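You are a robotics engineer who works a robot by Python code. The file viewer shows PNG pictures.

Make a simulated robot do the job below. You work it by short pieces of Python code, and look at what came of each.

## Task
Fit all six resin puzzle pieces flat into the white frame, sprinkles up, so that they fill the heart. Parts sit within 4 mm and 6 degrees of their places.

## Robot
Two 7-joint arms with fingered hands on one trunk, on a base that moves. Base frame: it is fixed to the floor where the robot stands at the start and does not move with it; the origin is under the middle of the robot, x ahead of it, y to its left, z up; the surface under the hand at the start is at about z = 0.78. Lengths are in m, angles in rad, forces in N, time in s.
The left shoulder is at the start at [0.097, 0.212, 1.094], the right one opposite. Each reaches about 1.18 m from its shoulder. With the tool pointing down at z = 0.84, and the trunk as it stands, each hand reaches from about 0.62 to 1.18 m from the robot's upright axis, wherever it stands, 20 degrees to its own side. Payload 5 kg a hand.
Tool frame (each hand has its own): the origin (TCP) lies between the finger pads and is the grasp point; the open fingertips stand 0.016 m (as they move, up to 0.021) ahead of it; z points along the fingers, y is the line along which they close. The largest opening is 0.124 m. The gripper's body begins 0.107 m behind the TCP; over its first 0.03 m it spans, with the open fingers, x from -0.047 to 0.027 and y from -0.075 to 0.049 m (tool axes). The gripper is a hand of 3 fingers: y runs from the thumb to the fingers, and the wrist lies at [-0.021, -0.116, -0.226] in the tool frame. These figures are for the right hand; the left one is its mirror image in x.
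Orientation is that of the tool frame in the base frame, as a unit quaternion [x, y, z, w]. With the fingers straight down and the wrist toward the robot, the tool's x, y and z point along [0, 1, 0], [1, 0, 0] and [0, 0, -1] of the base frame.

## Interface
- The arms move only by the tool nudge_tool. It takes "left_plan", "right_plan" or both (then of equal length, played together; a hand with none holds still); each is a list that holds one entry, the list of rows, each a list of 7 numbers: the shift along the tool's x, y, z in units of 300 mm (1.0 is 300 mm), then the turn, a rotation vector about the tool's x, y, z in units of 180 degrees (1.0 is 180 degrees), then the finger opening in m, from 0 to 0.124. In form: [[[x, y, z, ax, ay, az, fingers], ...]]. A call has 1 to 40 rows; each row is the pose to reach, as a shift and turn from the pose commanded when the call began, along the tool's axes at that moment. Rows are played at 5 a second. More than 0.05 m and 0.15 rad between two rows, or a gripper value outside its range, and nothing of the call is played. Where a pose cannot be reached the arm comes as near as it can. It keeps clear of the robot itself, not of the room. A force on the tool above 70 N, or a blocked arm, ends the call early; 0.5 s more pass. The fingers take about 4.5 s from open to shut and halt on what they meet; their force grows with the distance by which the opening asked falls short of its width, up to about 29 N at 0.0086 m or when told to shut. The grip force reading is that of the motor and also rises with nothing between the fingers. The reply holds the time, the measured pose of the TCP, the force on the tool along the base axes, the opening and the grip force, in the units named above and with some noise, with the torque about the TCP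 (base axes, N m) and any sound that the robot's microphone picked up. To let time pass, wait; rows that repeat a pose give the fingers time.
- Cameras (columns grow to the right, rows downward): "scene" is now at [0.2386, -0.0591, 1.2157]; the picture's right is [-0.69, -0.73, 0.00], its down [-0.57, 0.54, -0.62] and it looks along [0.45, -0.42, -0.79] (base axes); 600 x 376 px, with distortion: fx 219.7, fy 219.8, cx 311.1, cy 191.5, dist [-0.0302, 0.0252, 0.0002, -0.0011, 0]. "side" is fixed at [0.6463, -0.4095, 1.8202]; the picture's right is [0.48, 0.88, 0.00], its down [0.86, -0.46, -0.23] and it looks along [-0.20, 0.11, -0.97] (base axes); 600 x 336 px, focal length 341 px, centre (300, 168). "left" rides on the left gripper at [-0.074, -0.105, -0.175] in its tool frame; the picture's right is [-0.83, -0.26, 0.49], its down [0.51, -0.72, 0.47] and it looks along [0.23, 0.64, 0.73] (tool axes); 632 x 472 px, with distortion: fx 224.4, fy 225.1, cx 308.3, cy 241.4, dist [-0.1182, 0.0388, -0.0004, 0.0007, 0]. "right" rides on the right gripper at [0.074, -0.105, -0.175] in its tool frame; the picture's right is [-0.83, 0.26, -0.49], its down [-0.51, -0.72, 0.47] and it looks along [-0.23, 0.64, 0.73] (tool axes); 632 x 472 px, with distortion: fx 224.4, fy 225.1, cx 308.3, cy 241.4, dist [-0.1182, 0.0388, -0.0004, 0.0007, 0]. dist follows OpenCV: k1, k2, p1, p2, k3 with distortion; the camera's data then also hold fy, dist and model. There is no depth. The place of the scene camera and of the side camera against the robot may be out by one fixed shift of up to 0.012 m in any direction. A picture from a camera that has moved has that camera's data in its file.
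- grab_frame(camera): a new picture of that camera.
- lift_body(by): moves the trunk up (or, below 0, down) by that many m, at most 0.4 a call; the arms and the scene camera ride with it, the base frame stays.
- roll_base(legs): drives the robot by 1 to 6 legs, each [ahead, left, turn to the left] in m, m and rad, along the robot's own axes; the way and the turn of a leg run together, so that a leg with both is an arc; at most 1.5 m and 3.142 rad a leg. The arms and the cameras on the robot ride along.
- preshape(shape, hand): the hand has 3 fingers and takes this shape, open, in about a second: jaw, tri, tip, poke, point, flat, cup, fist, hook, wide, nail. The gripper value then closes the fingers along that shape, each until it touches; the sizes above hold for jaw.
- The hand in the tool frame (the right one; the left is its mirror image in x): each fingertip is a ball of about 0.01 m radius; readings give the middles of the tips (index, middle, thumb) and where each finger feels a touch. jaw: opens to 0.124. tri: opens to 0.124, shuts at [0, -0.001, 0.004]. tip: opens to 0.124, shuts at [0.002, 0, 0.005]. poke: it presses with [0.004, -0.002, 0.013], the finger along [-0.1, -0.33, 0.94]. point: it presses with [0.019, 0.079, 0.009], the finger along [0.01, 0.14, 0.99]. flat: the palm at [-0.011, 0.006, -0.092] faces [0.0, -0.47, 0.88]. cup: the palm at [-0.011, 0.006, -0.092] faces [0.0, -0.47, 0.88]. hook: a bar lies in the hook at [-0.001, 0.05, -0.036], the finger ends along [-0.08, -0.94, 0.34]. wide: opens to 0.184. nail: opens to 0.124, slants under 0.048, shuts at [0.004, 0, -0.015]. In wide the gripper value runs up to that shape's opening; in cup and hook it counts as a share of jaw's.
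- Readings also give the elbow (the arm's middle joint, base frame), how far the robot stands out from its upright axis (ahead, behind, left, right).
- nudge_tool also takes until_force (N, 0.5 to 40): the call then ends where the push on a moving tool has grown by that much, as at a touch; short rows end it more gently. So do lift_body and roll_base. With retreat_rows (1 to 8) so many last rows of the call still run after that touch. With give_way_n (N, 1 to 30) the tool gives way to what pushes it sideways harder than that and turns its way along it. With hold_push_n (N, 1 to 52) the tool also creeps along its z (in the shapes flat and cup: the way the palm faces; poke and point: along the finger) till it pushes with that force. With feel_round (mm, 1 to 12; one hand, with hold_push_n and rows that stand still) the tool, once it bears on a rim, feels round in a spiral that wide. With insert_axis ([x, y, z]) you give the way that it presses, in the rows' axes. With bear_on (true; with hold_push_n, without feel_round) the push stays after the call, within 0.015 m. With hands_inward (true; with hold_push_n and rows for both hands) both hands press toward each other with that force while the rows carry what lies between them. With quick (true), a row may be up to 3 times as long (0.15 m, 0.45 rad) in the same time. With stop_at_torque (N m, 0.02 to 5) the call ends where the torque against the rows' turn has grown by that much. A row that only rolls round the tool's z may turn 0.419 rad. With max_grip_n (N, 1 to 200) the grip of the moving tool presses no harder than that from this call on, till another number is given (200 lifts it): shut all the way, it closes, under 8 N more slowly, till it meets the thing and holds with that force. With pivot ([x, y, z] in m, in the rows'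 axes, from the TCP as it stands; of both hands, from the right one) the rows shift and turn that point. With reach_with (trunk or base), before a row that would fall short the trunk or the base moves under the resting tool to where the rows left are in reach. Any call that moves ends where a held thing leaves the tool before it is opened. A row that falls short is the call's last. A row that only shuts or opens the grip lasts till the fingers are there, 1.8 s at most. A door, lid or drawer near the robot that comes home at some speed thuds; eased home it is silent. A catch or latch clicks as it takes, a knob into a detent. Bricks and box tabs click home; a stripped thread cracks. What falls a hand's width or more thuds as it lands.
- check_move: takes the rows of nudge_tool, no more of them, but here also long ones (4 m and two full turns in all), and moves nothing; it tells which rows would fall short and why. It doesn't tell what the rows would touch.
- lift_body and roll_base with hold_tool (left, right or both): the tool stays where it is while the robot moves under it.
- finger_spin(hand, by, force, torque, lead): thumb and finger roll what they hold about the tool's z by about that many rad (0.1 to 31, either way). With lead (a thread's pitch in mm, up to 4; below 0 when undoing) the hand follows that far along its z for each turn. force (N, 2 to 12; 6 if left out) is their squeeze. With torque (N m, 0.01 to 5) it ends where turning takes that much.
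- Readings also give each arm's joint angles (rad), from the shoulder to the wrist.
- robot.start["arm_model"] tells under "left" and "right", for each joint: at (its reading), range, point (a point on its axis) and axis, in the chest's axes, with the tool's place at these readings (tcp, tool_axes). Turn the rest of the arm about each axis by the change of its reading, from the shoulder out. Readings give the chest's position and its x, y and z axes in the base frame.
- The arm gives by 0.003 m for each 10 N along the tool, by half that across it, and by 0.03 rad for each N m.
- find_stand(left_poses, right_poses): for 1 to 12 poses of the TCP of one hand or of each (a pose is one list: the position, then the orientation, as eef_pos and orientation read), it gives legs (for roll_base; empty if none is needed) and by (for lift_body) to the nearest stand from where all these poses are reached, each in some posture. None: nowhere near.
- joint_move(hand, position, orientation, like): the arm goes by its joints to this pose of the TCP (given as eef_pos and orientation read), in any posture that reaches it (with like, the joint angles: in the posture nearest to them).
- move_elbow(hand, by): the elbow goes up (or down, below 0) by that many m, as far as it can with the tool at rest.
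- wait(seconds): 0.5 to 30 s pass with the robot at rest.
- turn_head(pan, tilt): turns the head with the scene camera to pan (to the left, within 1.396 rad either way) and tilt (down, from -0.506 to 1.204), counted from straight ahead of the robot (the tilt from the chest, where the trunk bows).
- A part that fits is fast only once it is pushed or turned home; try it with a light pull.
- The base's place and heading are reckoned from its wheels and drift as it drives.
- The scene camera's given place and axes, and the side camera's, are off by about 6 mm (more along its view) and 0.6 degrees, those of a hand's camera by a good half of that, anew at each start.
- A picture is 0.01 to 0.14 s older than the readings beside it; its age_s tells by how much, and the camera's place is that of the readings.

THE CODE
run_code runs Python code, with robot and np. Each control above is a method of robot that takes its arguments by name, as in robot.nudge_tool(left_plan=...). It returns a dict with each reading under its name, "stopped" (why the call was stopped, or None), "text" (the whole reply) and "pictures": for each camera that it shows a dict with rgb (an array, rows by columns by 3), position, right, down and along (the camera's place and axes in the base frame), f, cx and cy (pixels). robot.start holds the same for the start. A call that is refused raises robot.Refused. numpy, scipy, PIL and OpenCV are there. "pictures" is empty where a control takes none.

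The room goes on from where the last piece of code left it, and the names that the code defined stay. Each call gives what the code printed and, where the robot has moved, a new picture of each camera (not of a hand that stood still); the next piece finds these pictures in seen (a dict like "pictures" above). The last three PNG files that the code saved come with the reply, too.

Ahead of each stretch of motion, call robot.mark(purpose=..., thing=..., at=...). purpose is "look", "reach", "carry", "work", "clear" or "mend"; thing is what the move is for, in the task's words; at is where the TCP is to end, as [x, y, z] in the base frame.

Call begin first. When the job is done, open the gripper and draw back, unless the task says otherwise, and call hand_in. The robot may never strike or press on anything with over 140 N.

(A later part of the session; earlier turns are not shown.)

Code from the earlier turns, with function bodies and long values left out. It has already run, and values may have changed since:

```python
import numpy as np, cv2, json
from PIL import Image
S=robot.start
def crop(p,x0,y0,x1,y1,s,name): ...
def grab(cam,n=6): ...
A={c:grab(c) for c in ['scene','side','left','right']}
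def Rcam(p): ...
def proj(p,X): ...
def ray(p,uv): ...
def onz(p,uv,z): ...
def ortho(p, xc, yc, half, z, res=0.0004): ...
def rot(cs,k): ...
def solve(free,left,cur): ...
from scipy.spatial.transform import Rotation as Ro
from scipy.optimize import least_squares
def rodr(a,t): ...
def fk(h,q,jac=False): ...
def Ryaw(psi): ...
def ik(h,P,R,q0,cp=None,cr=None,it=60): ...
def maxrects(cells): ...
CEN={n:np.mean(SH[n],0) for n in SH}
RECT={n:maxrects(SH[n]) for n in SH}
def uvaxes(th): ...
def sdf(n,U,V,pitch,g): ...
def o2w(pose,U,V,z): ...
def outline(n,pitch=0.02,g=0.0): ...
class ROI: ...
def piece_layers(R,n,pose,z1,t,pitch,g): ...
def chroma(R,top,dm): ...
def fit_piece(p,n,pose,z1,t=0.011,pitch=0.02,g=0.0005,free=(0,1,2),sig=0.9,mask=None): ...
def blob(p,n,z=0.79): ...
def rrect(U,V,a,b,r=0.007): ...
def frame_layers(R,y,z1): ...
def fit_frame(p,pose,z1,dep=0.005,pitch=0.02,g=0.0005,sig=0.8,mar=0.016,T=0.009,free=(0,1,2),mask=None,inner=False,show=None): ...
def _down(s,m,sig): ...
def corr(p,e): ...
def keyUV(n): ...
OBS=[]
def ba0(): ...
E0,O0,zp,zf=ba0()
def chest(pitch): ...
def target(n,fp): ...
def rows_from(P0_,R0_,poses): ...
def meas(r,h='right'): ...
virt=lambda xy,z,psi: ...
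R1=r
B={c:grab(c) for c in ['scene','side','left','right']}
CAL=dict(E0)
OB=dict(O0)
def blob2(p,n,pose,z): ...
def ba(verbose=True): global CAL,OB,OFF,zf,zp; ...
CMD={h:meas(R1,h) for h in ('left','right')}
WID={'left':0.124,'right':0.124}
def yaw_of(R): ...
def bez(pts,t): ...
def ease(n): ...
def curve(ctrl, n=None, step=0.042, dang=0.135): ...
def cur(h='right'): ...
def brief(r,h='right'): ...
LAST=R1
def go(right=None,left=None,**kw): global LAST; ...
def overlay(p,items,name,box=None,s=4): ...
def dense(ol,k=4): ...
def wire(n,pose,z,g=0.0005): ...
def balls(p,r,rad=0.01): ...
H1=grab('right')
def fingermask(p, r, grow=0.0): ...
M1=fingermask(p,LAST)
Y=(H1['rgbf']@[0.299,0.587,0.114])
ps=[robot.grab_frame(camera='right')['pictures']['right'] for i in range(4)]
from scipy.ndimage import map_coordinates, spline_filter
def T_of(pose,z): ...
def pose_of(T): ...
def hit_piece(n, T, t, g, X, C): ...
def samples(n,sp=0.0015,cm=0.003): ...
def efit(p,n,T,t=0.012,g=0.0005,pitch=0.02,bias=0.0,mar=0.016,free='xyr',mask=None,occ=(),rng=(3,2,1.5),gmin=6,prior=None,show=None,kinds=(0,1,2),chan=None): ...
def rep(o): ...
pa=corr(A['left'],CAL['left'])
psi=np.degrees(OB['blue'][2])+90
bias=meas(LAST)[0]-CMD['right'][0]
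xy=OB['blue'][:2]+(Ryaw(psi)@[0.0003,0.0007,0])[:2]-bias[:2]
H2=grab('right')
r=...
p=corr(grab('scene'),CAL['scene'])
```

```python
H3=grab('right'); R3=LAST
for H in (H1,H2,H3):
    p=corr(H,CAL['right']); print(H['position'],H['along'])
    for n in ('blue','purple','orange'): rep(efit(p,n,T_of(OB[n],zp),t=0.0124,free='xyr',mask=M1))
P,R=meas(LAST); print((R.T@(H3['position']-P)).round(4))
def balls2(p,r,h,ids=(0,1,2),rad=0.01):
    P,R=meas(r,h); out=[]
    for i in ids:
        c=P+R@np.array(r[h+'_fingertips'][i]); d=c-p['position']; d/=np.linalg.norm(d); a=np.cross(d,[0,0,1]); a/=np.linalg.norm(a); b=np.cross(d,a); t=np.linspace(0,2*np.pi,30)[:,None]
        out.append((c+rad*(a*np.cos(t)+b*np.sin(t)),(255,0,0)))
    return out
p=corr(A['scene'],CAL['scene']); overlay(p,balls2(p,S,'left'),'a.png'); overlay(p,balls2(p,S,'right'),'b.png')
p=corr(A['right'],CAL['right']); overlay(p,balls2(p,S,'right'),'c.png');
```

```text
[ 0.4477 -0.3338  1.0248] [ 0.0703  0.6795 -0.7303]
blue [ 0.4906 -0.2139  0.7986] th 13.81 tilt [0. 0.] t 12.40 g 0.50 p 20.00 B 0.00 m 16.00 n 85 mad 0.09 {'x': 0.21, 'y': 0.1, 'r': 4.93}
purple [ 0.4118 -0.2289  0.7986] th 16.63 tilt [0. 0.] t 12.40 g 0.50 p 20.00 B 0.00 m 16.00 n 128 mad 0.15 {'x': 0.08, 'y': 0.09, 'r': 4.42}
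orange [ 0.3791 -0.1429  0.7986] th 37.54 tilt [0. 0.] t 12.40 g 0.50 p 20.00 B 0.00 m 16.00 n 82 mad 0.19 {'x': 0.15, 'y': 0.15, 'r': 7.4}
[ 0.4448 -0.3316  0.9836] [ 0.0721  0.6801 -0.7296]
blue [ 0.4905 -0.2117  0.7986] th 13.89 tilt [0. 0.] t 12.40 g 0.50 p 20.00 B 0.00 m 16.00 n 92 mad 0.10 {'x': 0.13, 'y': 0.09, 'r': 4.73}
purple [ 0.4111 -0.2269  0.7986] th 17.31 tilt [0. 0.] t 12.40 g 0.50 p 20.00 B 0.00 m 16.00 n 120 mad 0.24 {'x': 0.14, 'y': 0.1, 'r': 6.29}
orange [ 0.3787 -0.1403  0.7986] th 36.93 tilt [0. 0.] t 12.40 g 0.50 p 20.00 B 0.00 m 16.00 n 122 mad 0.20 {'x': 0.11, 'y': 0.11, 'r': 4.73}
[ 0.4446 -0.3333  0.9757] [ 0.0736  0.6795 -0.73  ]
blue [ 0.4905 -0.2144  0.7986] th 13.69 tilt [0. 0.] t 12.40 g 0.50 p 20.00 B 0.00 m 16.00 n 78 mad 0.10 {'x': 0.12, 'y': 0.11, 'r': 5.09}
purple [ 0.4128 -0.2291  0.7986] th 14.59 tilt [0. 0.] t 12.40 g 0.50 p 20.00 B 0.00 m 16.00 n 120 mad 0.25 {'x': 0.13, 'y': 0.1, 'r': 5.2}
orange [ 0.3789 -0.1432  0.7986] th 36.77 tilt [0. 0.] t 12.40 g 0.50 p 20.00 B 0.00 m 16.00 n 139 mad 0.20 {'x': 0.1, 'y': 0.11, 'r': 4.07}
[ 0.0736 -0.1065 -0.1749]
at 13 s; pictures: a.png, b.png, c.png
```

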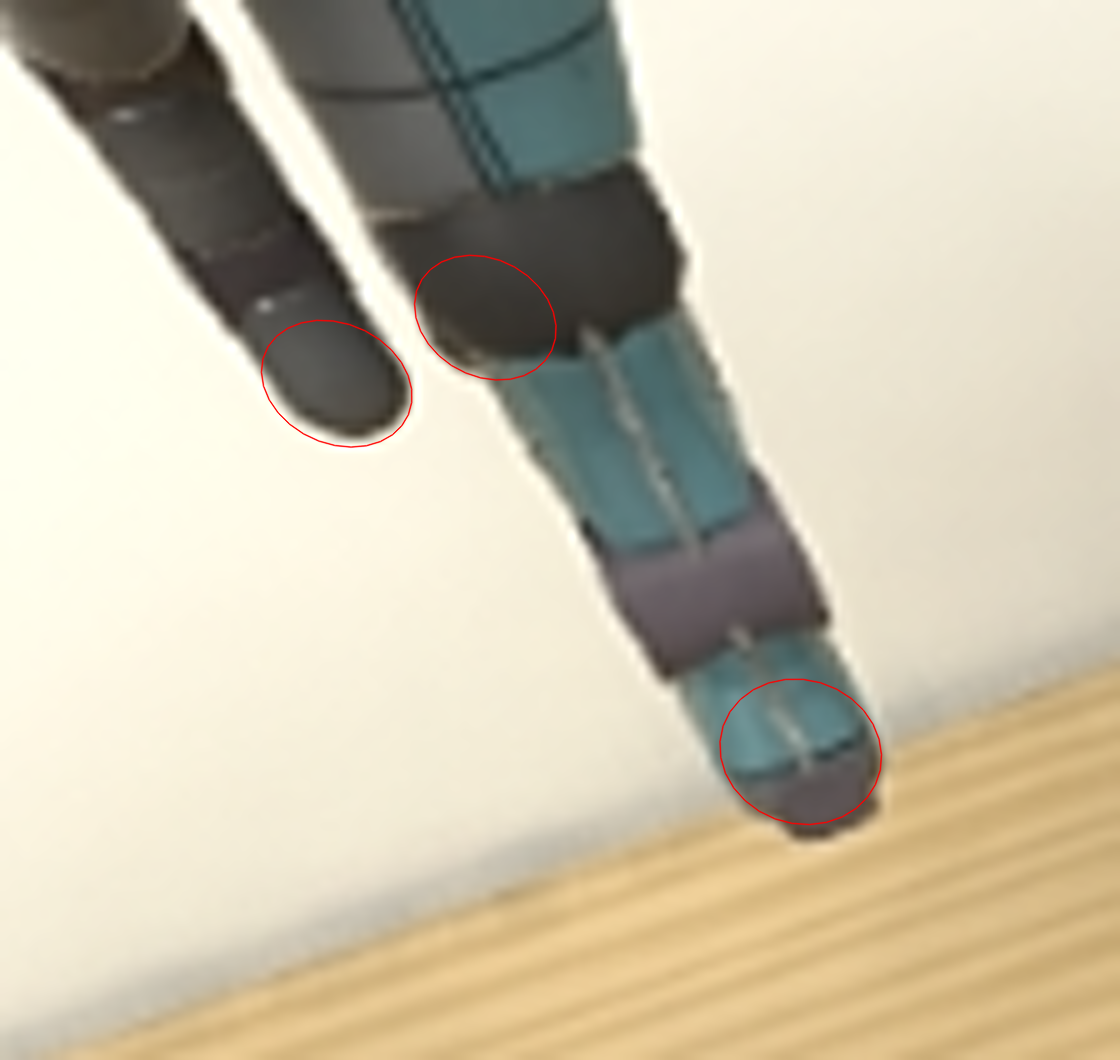

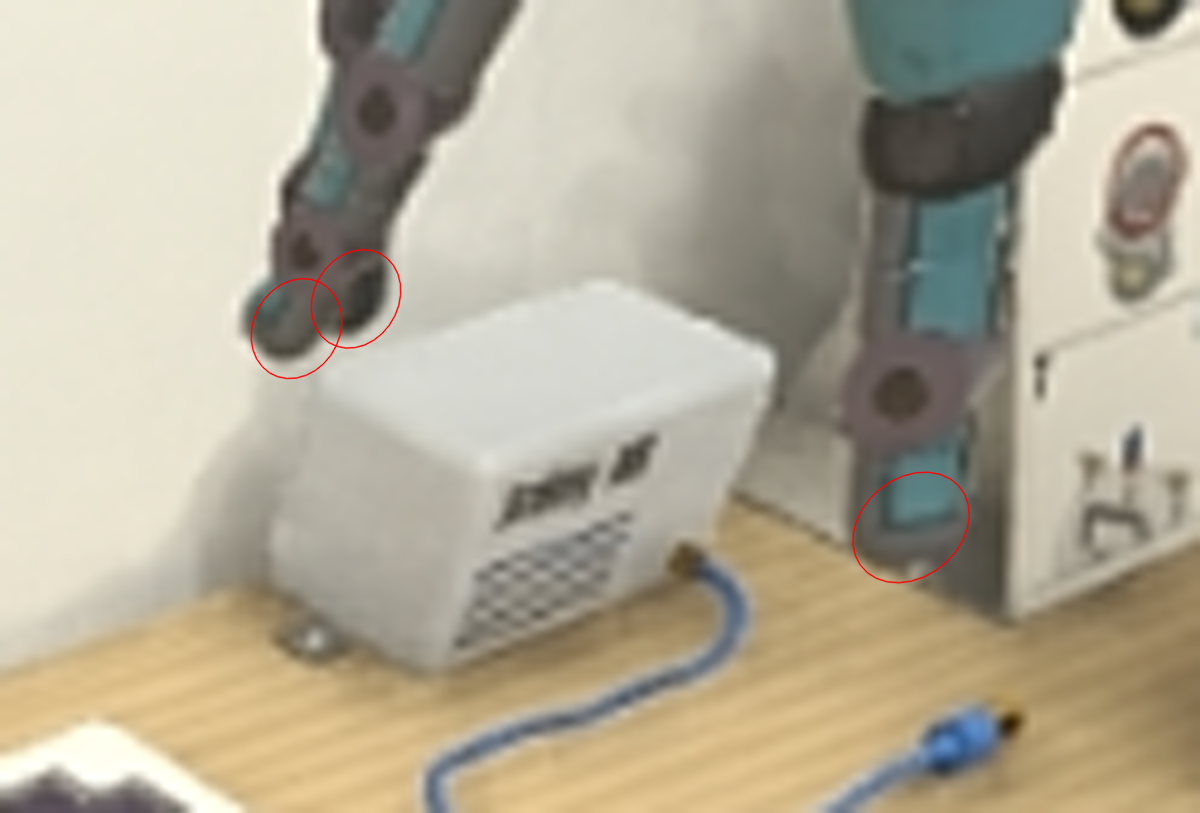

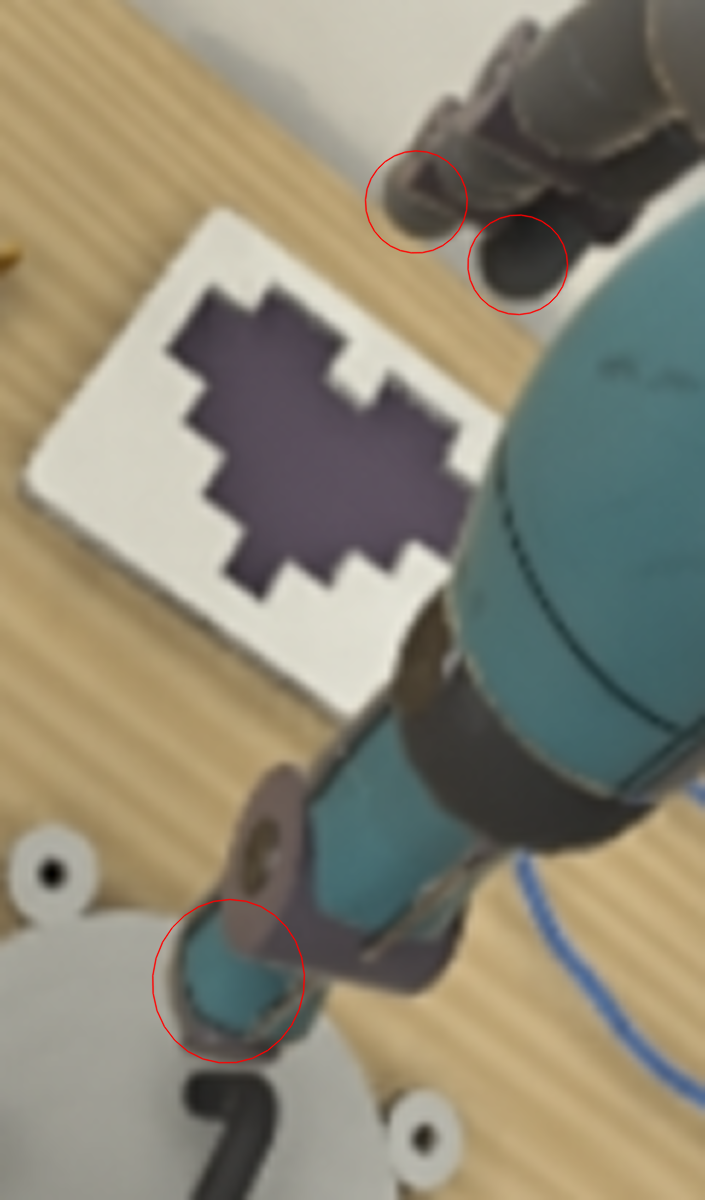

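```python
MR=Rcam(A['right'])@meas(S)[1]; MP=np.array([0.074,-0.105,-0.175])
def hcam(q,P=None,R=None):
    P=CMD['right'][0] if P is None else P; R=CMD['right'][1] if R is None else R
    p=dict(q); p['position']=P+R@MP; p['right'],p['down'],p['along']=MR@R.T; return corr(p,CAL['right'])
def Rm(q): return Rcam(q).T@MR   # tool orientation as the picture's data give it
def rd(r,P,R): 
    d=dict(r); d['right_eef_pos']=P; d['right_orientation']=Ro.from_matrix(R).as_quat(); return d
P=CMD['right'][0]; R=Rm(H3); p=hcam(H3,P,R)
o=efit(p,'blue',T_of(OB['blue'],zp),t=0.0124,free='xyr',mask=M1); rep(o); print('blue in tool',R.T@(o['T'][0]-P))
overlay(p,[(wire('blue',pose_of(o['T']),zp),(0,255,0))]+balls(p,rd(LAST,P,R)),'a.png')
Rc=CMD['right'][1]
r=go(right=[(P,Rc,0.052)]+[(P-[0,0,0.0007*i],Rc,0.052) for i in range(1,11)],until_force=3)
H4=grab('right'); R4=LAST
```

```text
blue [ 0.4891 -0.2131  0.7986] th 13.68 tilt [0. 0.] t 12.40 g 0.50 p 20.00 B 0.00 m 16.00 n 78 mad 0.11 {'x': 0.12, 'y': 0.11, 'r': 5.14}
blue in tool [ 0.00154435 -0.00087453  0.00237309]
t 14.4 stop stopped in row 3 (right hand): the held thing left the tool; the commanded pose is now the measured one pos [ 0.4904 -0.2121  0.8013] yaw 103.55 err mm [0. 0. 0.] deg [ 0.2   0.26 -0.31] F [-0.3, 0.2, 1.2] w 0.0565 gf 0.1
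   tips [[0.0005, 0.0376, 0.0055], [-0.0129, -0.0037, -0.0575], [0.0002, -0.0397, 0.0045]] elbow [0.232, -0.5993, 1.1898] q [-0.403, 2.028, 0.689, 1.681, 2.47, -0.906, -1.349] {"right joints allow a turn about the tool's z of": [1.047, -2.269], 'stopped in row 3 (right hand)': 'the held thing left the tool; the commanded pose is now the measured one'}
at 14 s; pictures: scene, right, side, a.png
```

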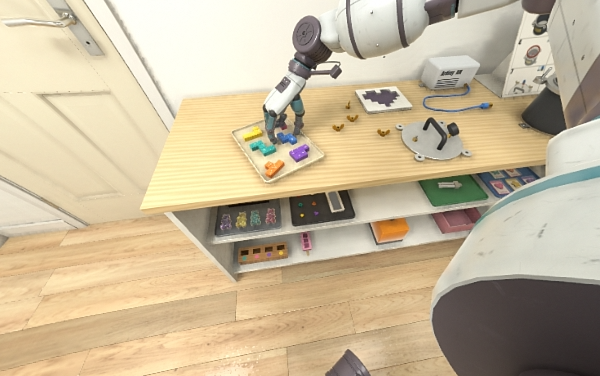

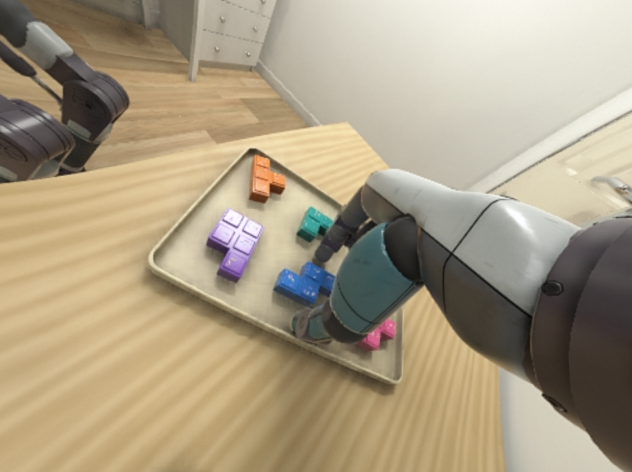

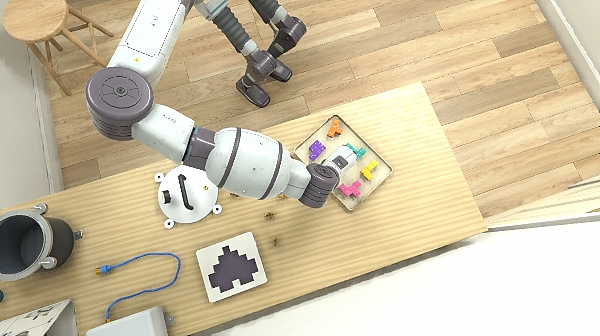

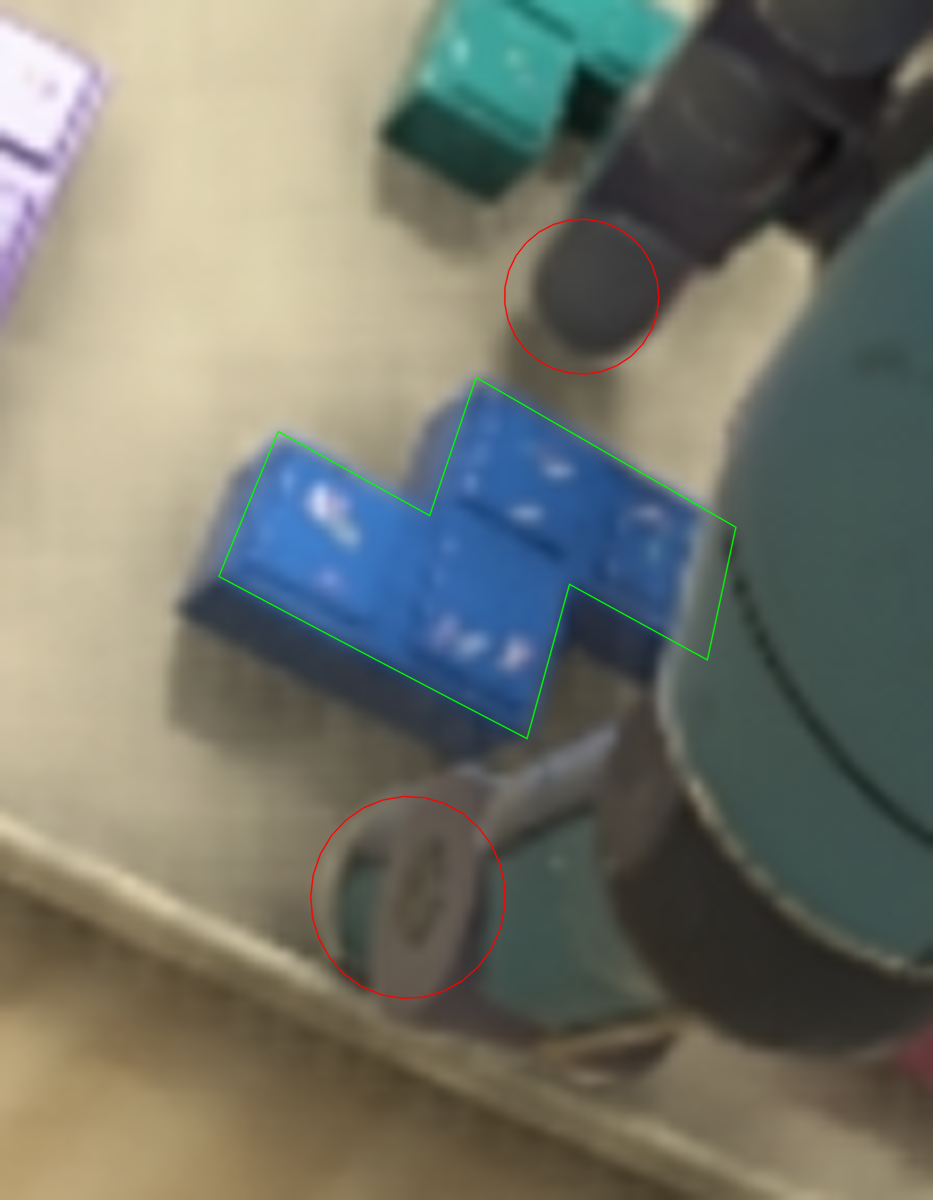

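```python
CMD['right']=meas(LAST)
def go(right=None,left=None,**kw):
    global LAST
    a={}
    if right: a['right_plan']=[rows_from(*CMD['right'],right)]
    if left: a['left_plan']=[rows_from(*CMD['left'],left)]
    r=robot.nudge_tool(**a,**kw); LAST=r
    for h,ps in (('right',right),('left',left)):
        if ps:
            CMD[h]=(np.array(ps[-1][0],float),ps[-1][1]); WID[h]=float(ps[-1][2])
            if r['stopped']:
                if 'measured one' in r['stopped']: CMD[h]=meas(r,h)
                else: CMD[h]=(np.r_[CMD[h][0][:2],meas(r,h)[0][2]],CMD[h][1])
            brief(r,h)
    return r
def brief(r,h='right'):
    P,R=meas(r,h); e=Ro.from_matrix(R@CMD[h][1].T).as_rotvec()
    print('t',r['clock'],'stop',r['stopped'],'pos',P,'yaw %.2f'%yaw_of(R),'err mm',((P-CMD[h][0])*1000).round(1),'deg',np.degrees(e).round(2),'F',r[h+'_wrist_force'],'w',r[h+'_width'],'gf',r[h+'_gripper_force'])
    print('   tips',r[h+'_fingertips'][0],r[h+'_fingertips'][2],'elbow',r[h+'_elbow'],'q',r[h+'_joint angles'],{k:v for k,v in r.items() if k not in S and 'joints allow' not in k and 'stopped' not in k})
P=CMD['right'][0].copy(); Rc=Ryaw(103.8); P[:2]+=[-0.001,0]
r=go(right=[(P-[0,0,0.0007*i],Rc,0.052) for i in range(1,11)],until_force=3)
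H4=grab('right'); R4=LAST
```

```text
t 15.6 stop stopped in row 3 (right hand): the force on the tool changed by as much as was asked; the commanded pose now lies on the row's line, as far along as the tool got pos [ 0.49   -0.2116  0.8011] yaw 103.55 err mm [0.6 0.5 0. ] deg [ 0.2   0.26 -0.25] F [0.0, 0.0, 0.0] w 0.0532 gf 0.0
   tips [0.0005, 0.0351, 0.0037] [0.0, -0.0373, 0.0043] elbow [0.232, -0.5993, 1.1898] q [-0.403, 2.028, 0.689, 1.682, 2.47, -0.906, -1.349] {'right_touch': [None, None, [0.0055, -0.0428, 0.0164]]}
at 16 s; pictures: scene, right, side
```

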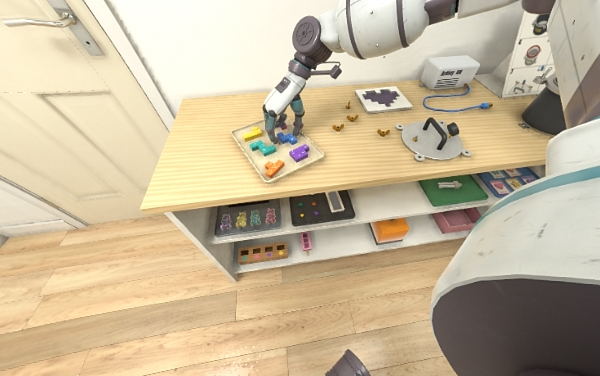

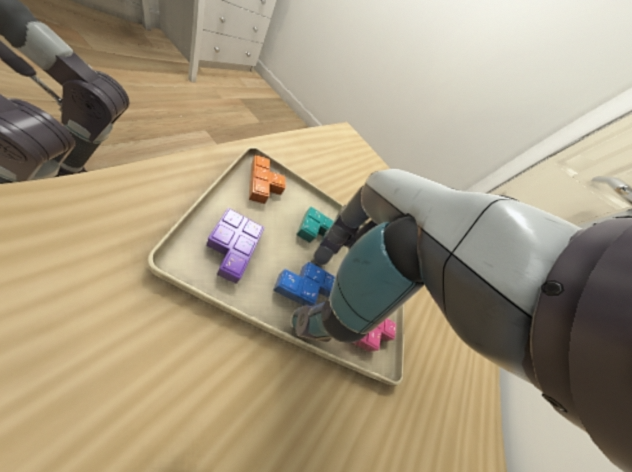

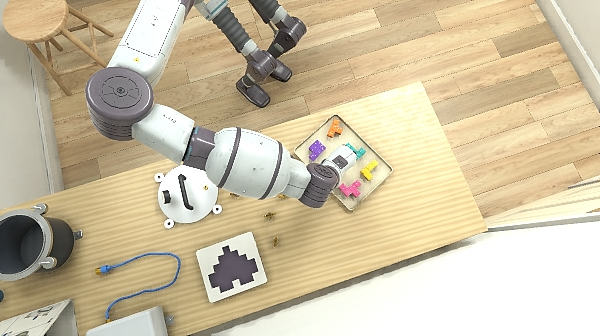

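```python
Pfloor=CMD['right'][0].copy()
P=Pfloor+[0,0,0.0025]
r=go(right=[(P,Rc,0.046),(P,Rc,0.0),(P,Rc,0.0),(P,Rc,0.0)],max_grip_n=6)
H5=grab('right'); R5=LAST
for H,r_,PP in ((H4,R4,Pfloor),(H5,R5,P)):
    R=Rm(H); p=hcam(H,PP,R); M=fingermask(p,rd(r_,PP,R))
    for n in ('orange','purple','blue'):
        o=efit(p,n,T_of(OB[n],zp),t=0.0124,free='xyr',mask=M); rep(o)
    o2=efit(p,'blue',o['T'],t=0.0124,free='xyrab',mask=M,show='a.png'); rep(o2)
p=corr(grab('scene'),CAL['scene']); overlay(p,[(wire('blue',OB['blue'],zp),(0,255,0))]+balls(p,r),'b.png');
```

```text
t 17.8 stop None pos [ 0.489  -0.2128  0.8027] yaw 103.55 err mm [-0.4 -0.7 -0.9] deg [ 0.2   0.26 -0.25] F [0.6, 0.1, -0.9] w 0.0348 gf 5.7
   tips [0.0009, 0.0269, 0.0045] [-0.0007, -0.0283, 0.003] elbow [0.2357, -0.6, 1.1911] q [-0.398, 2.026, 0.689, 1.682, 2.468, -0.908, -1.346] {'left_mean force': [-0.15, -0.08, 0.12], 'right_mean force': [0.04, -0.13, -0.04], 'right_touch': [[0.0015, 0.0196, 0.0048], None, [0.0, -0.0202, 0.0037]]}
orange [ 0.3769 -0.1425  0.7986] th 36.76 tilt [0. 0.] t 12.40 g 0.50 p 20.00 B 0.00 m 16.00 n 138 mad 0.19 {'x': 0.09, 'y': 0.1, 'r': 3.72}
purple [ 0.4094 -0.2286  0.7986] th 17.03 tilt [0. 0.] t 12.40 g 0.50 p 20.00 B 0.00 m 16.00 n 114 mad 0.28 {'x': 0.14, 'y': 0.1, 'r': 6.0}
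blue [ 0.4875 -0.2112  0.7986] th 15.11 tilt [0. 0.] t 12.40 g 0.50 p 20.00 B 0.00 m 16.00 n 84 mad 0.14 {'x': 0.11, 'y': 0.11, 'r': 5.42}
blue [ 0.4874 -0.2112  0.7986] th 15.13 tilt [-0.8  1.2] t 12.40 g 0.50 p 20.00 B 0.00 m 16.00 n 84 mad 0.10 {'x': 0.15, 'y': 0.1, 'r': 8.42, 'a': 9.7, 'b': 18.48}
orange [ 0.3769 -0.1419  0.7986] th 36.54 tilt [0. 0.] t 12.40 g 0.50 p 20.00 B 0.00 m 16.00 n 111 mad 0.21 {'x': 0.12, 'y': 0.14, 'r': 6.42}
purple [ 0.4103 -0.2282  0.7986] th 14.79 tilt [0. 0.] t 12.40 g 0.50 p 20.00 B 0.00 m 16.00 n 113 mad 0.22 {'x': 0.17, 'y': 0.1, 'r': 6.4}
blue [ 0.4871 -0.2108  0.7986] th 15.75 tilt [0. 0.] t 12.40 g 0.50 p 20.00 B 0.00 m 16.00 n 62 mad 0.10 {'x': 0.12, 'y': 0.14, 'r': 6.2}
blue [ 0.487  -0.2108  0.7986] th 15.51 tilt [-1.4  1.4] t 12.40 g 0.50 p 20.00 B 0.00 m 16.00 n 65 mad 0.06 {'x': 0.17, 'y': 0.12, 'r': 8.73, 'a': 12.3, 'b': 21.69}
at 18 s; pictures: scene, right, side, a.png, b.png
```

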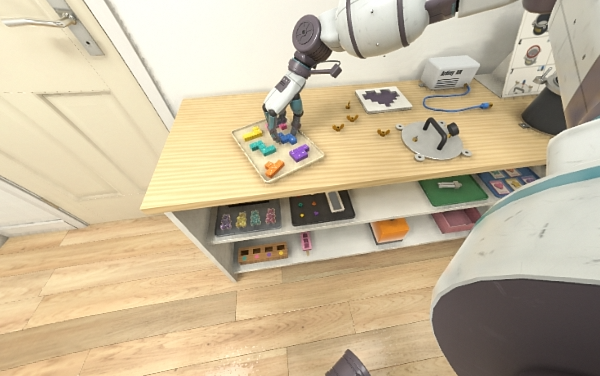

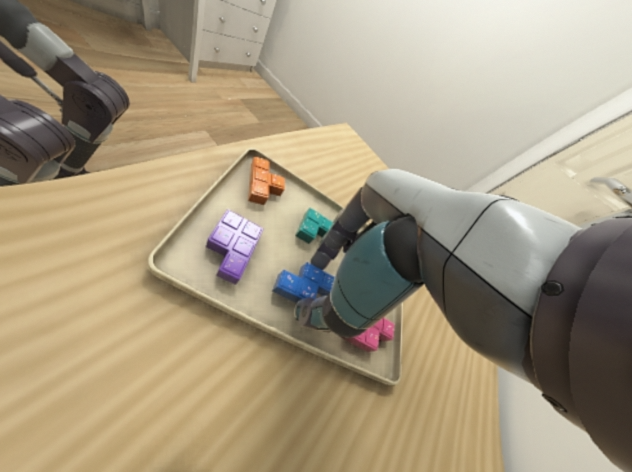

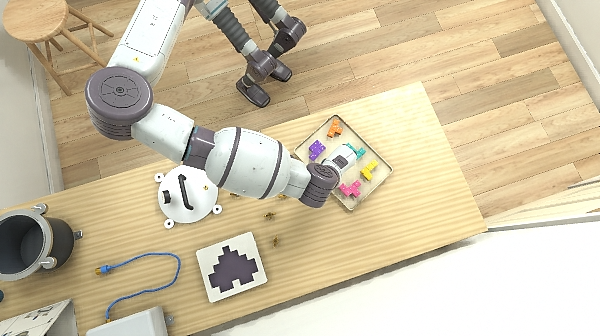

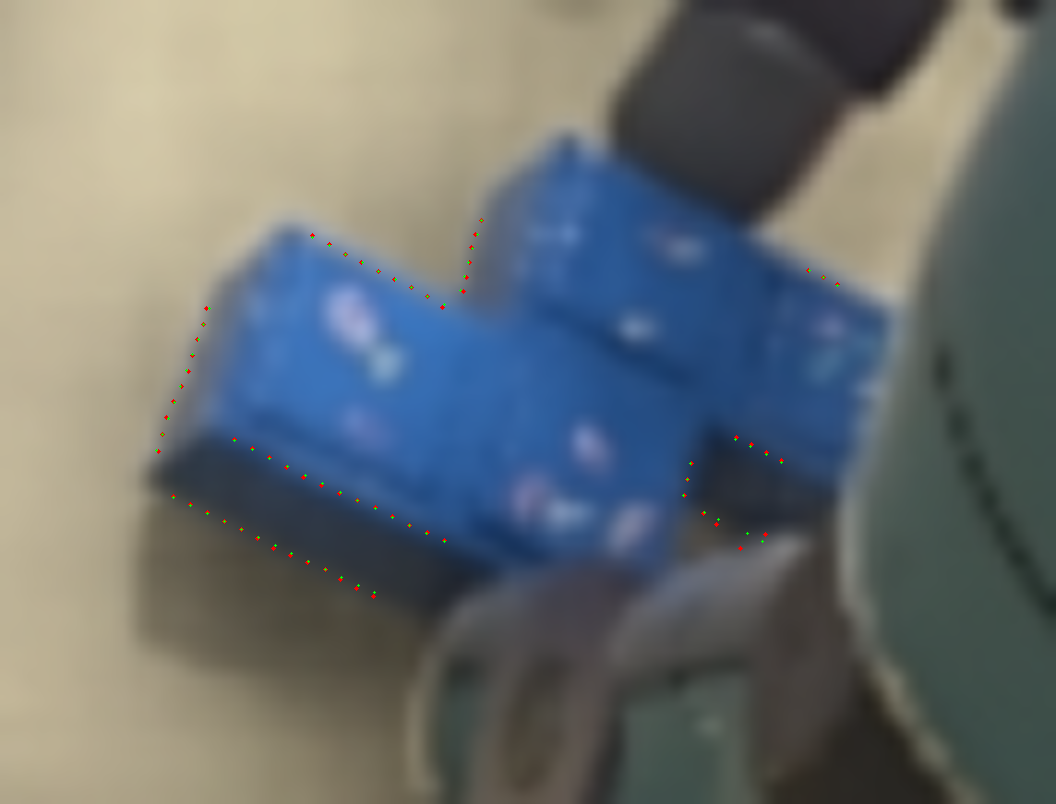

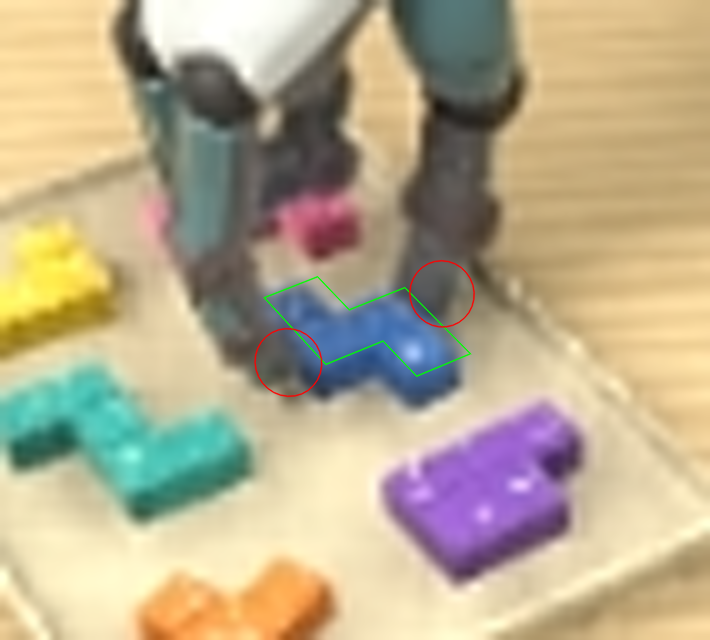

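```python
def inhand(T,P,R): return R.T@(T[0]-P),R.T@T[1]
def world(G,P,R): return P+R@G[0],R@G[1]
G=inhand(o['T'],P,R); print(G[0])
def place_pose(n,G,fp,ztop,psi0):
    tg=target(n,fp); R=Ryaw(psi0); d=np.degrees(tg[2]-pose_of(world(G,np.zeros(3),R))[2]); psi=psi0+(d+180)%360-180
    return np.r_[np.r_[tg[:2],ztop]-Ryaw(psi)@G[0],psi,0.0]
b=place_pose('blue',G,OB['frame'],zf+0.0124+0.012,80); print(b)
a=cur()
def carry(a,b,h=0.89):
    a1=a.copy(); a1[2]+=0.006; a2=a.copy(); a2[2]+=0.018; a3=a.copy(); a3[2]=h; b3=b.copy(); b3[2]=h
    return [(o[:3],Ryaw(o[3]),o[4]) for o in (a1,a2)]+curve([a2,a3,b3,b],step=0.036,dang=0.125)
pr=carry(a,b); c=robot.check_move(right_plan=[rows_from(*CMD['right'],pr)]); print(len(pr),c['text'])
if 'every row is in reach' in c['text']:
    robot.mark(purpose="carry",thing="blue puzzle piece",at=[float(b[0]),float(b[1]),0.811])
    r=go(right=pr)
    H6=grab('right'); P=CMD['right'][0]; R=Rm(H6); p=hcam(H6,P,R)
    overlay(p,[(wire('frame',OB['frame'],zf,0),(255,0,0)),(wire('blue',pose_of(world(G,P,R)),world(G,P,R)[0][2]),(0,255,0))],'a.png')
```

```text
[0.00190991 0.00177384 0.00498792]
[ 0.61673082 -0.67188353  0.82660727 78.36331624  0.        ]
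19 every row is in reach
right fingertips at the last pose, as now bent (base frame): [[0.621, -0.646, 0.821], [0.629, -0.679, 0.894], [0.611, -0.7, 0.823]]
t 21.3 stop stopped in row 16 (right hand): the held thing left the tool; the commanded pose is now the measured one pos [ 0.5994 -0.6038  0.8605] yaw 82.20 err mm [0. 0. 0.] deg [0. 0. 0.] F [-0.5, -0.2, 0.2] w 0.0244 gf 0.1
   tips [0.0016, 0.0209, 0.0045] [0.0002, -0.0227, 0.0027] elbow [0.1677, -0.6668, 1.1505] q [-0.314, 1.806, 0.649, 0.976, 2.527, -1.384, -1.602] {}
at 21 s; pictures: scene, right, side, a.png
```

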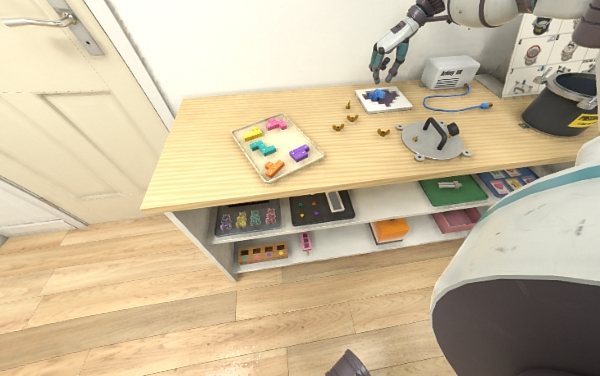

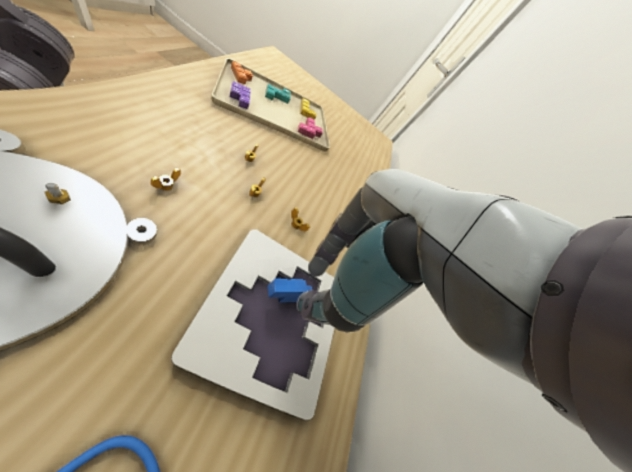

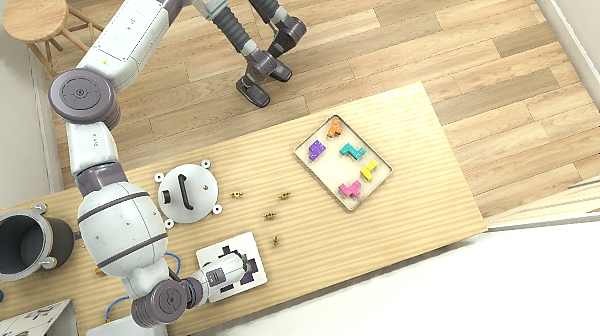

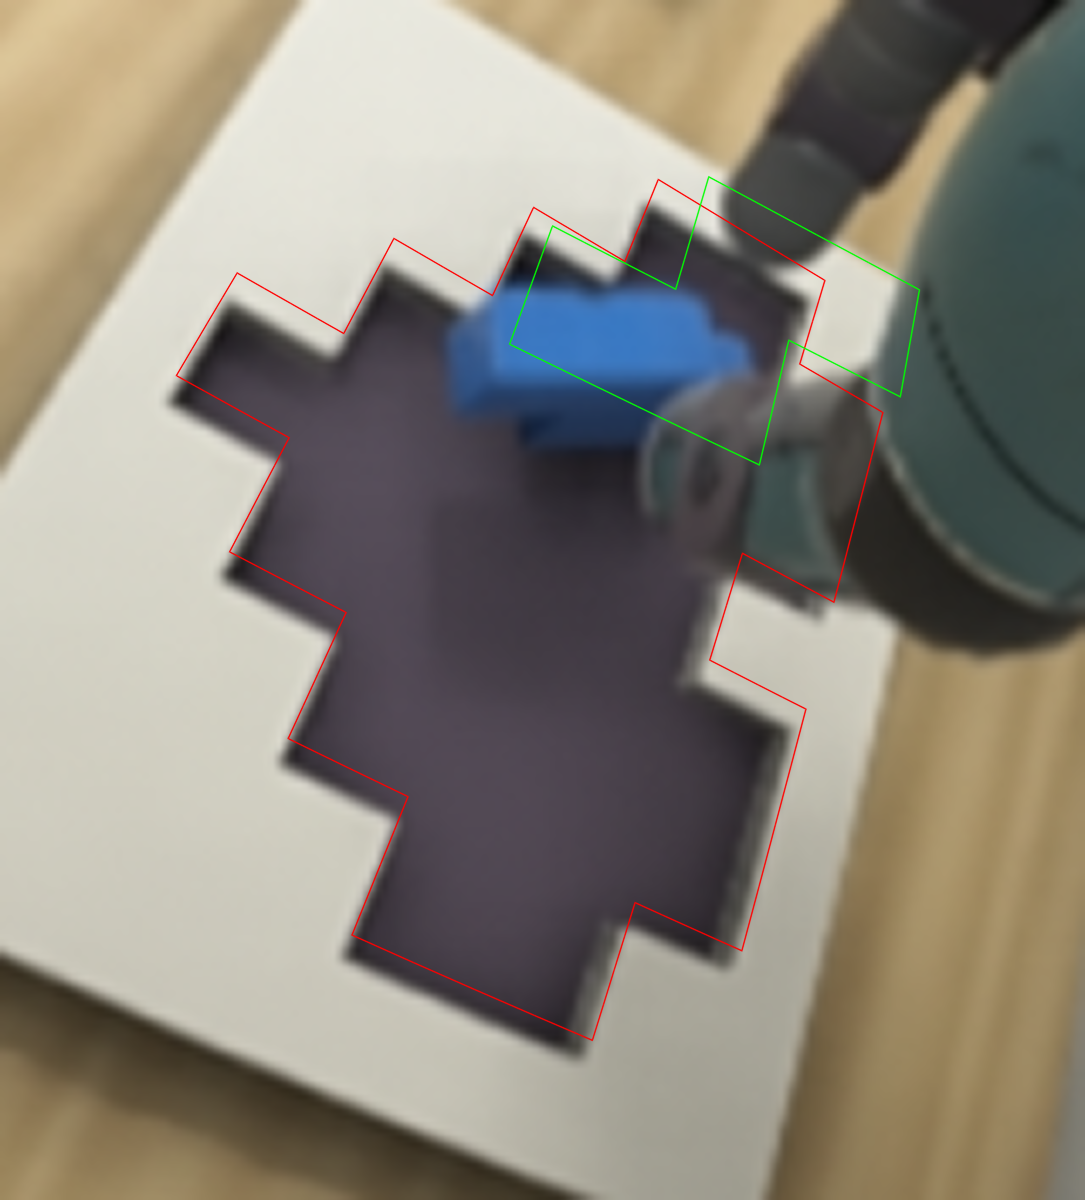

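```python
print(LAST['text'])
H6=grab('right',10); C6=grab('scene',10); D6=grab('side',10); R6=LAST
crop(H6,255,260,335,325,15,'a.png'); crop(C6,352,70,418,118,18,'b.png'); crop(D6,190,225,275,310,12,'c.png')
P=CMD['right'][0]; R=Rm(H6); p=hcam(H6,P,R)
M=fingermask(p,rd(LAST,P,R)); M[274:308,264:316]=False
T=T_of(OB['frame'],zf-0.005)
o=efit(p,'frame',T,t=0.0065,g=0,free='xyrz',mask=M,rng=(5,4,2)); rep(o)
o=efit(p,'frame',o['T'],t=0.0065,g=0,free='xyzabrtgm',mask=M); rep(o)
print(H6['position'],p['position'])
```

```text
clock: 21.3
left_eef_pos: [0.0995, 0.3545, 1.0193]
left_orientation: [0.551, 0.834, 0.0, 0.001]
left_wrist_force: [0.8, -0.8, -0.2]
left_wrist_torque: [0.0, 0.0, -0.03]
left_width: 0.1238
left_gripper_force: 0.0
left_shape: jaw
left_fingertips: [[-0.0087, 0.0712, 0.0032], [0.0164, 0.0715, 0.005], [0.0004, -0.0716, 0.0017]]
left_joint angles: [2.321, 1.396, -1.269, 2.423, 1.354, -1.499, 1.021]
left_elbow: [-0.3678, 0.5641, 1.1196]
right_eef_pos: [0.5994, -0.6038, 0.8605]
right_orientation: [0.068, 0.998, 0.006, 0.0]
right_wrist_force: [-0.5, -0.2, 0.2]
right_wrist_torque: [0.03, 0.03, -0.01]
right_width: 0.0244
right_gripper_force: 0.1
right_shape: tip
right_fingertips: [[0.0016, 0.0209, 0.0045], [-0.0123, -0.0046, -0.057], [0.0002, -0.0227, 0.0027]]
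right_joint angles: [-0.314, 1.806, 0.649, 0.976, 2.527, -1.384, -1.602]
right_elbow: [0.1677, -0.6668, 1.1505]
right joints allow a turn about the tool's z of: [4.363, -1.396]
trunk travel left (down, up): [-0.283, 0.281]
robot x, y, heading: [-0.3014, -0.1419, 0.397]
stands out: [0.695, 0.296, 0.758, 0.962]
chest position: [-0.2231, -0.1069, 1.1056]
chest axes: [[0.7462, 0.3181, -0.5848], [-0.3919, 0.92, 0.0005], [0.5382, 0.2288, 0.8112]]
head pan, tilt: [-0.756, 0.904]
stopped in row 16 (right hand): the held thing left the tool; the commanded pose is now the measured one
frame [ 0.5947 -0.6178  0.7923] th -9.26 tilt [0. 0.] t 6.50 g 0.00 p 20.00 B 0.00 m 16.00 n 319 mad 0.10 {'x': 0.05, 'y': 0.06, 'r': 0.87, 'z': 0.13}
code19:61: RuntimeWarning: invalid value encountered in sqrt
  sd=dict(zip([keys[i] for i in ii],np.sqrt(np.diag(np.linalg.pinv(r.jac.T@r.jac)))*2))
frame [ 0.5949 -0.6178  0.792 ] th -9.19 tilt [ 0.5 -0.2] t -95971.14 g -0.07 p 20.00 B 0.00 m 16.22 n 413 mad 0.08 {'x': 0.17, 'y': 0.15, 'z': 0.44, 'a': 1.74, 'b': 2.98, 'r': 0.75, 't': nan, 'g': 0.09, 'm': 0.15}
[ 0.5131 -0.7001  1.0339] [ 0.51328507 -0.70369886  1.031945  ]
at 22 s; pictures: a.png, b.png, c.png
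```

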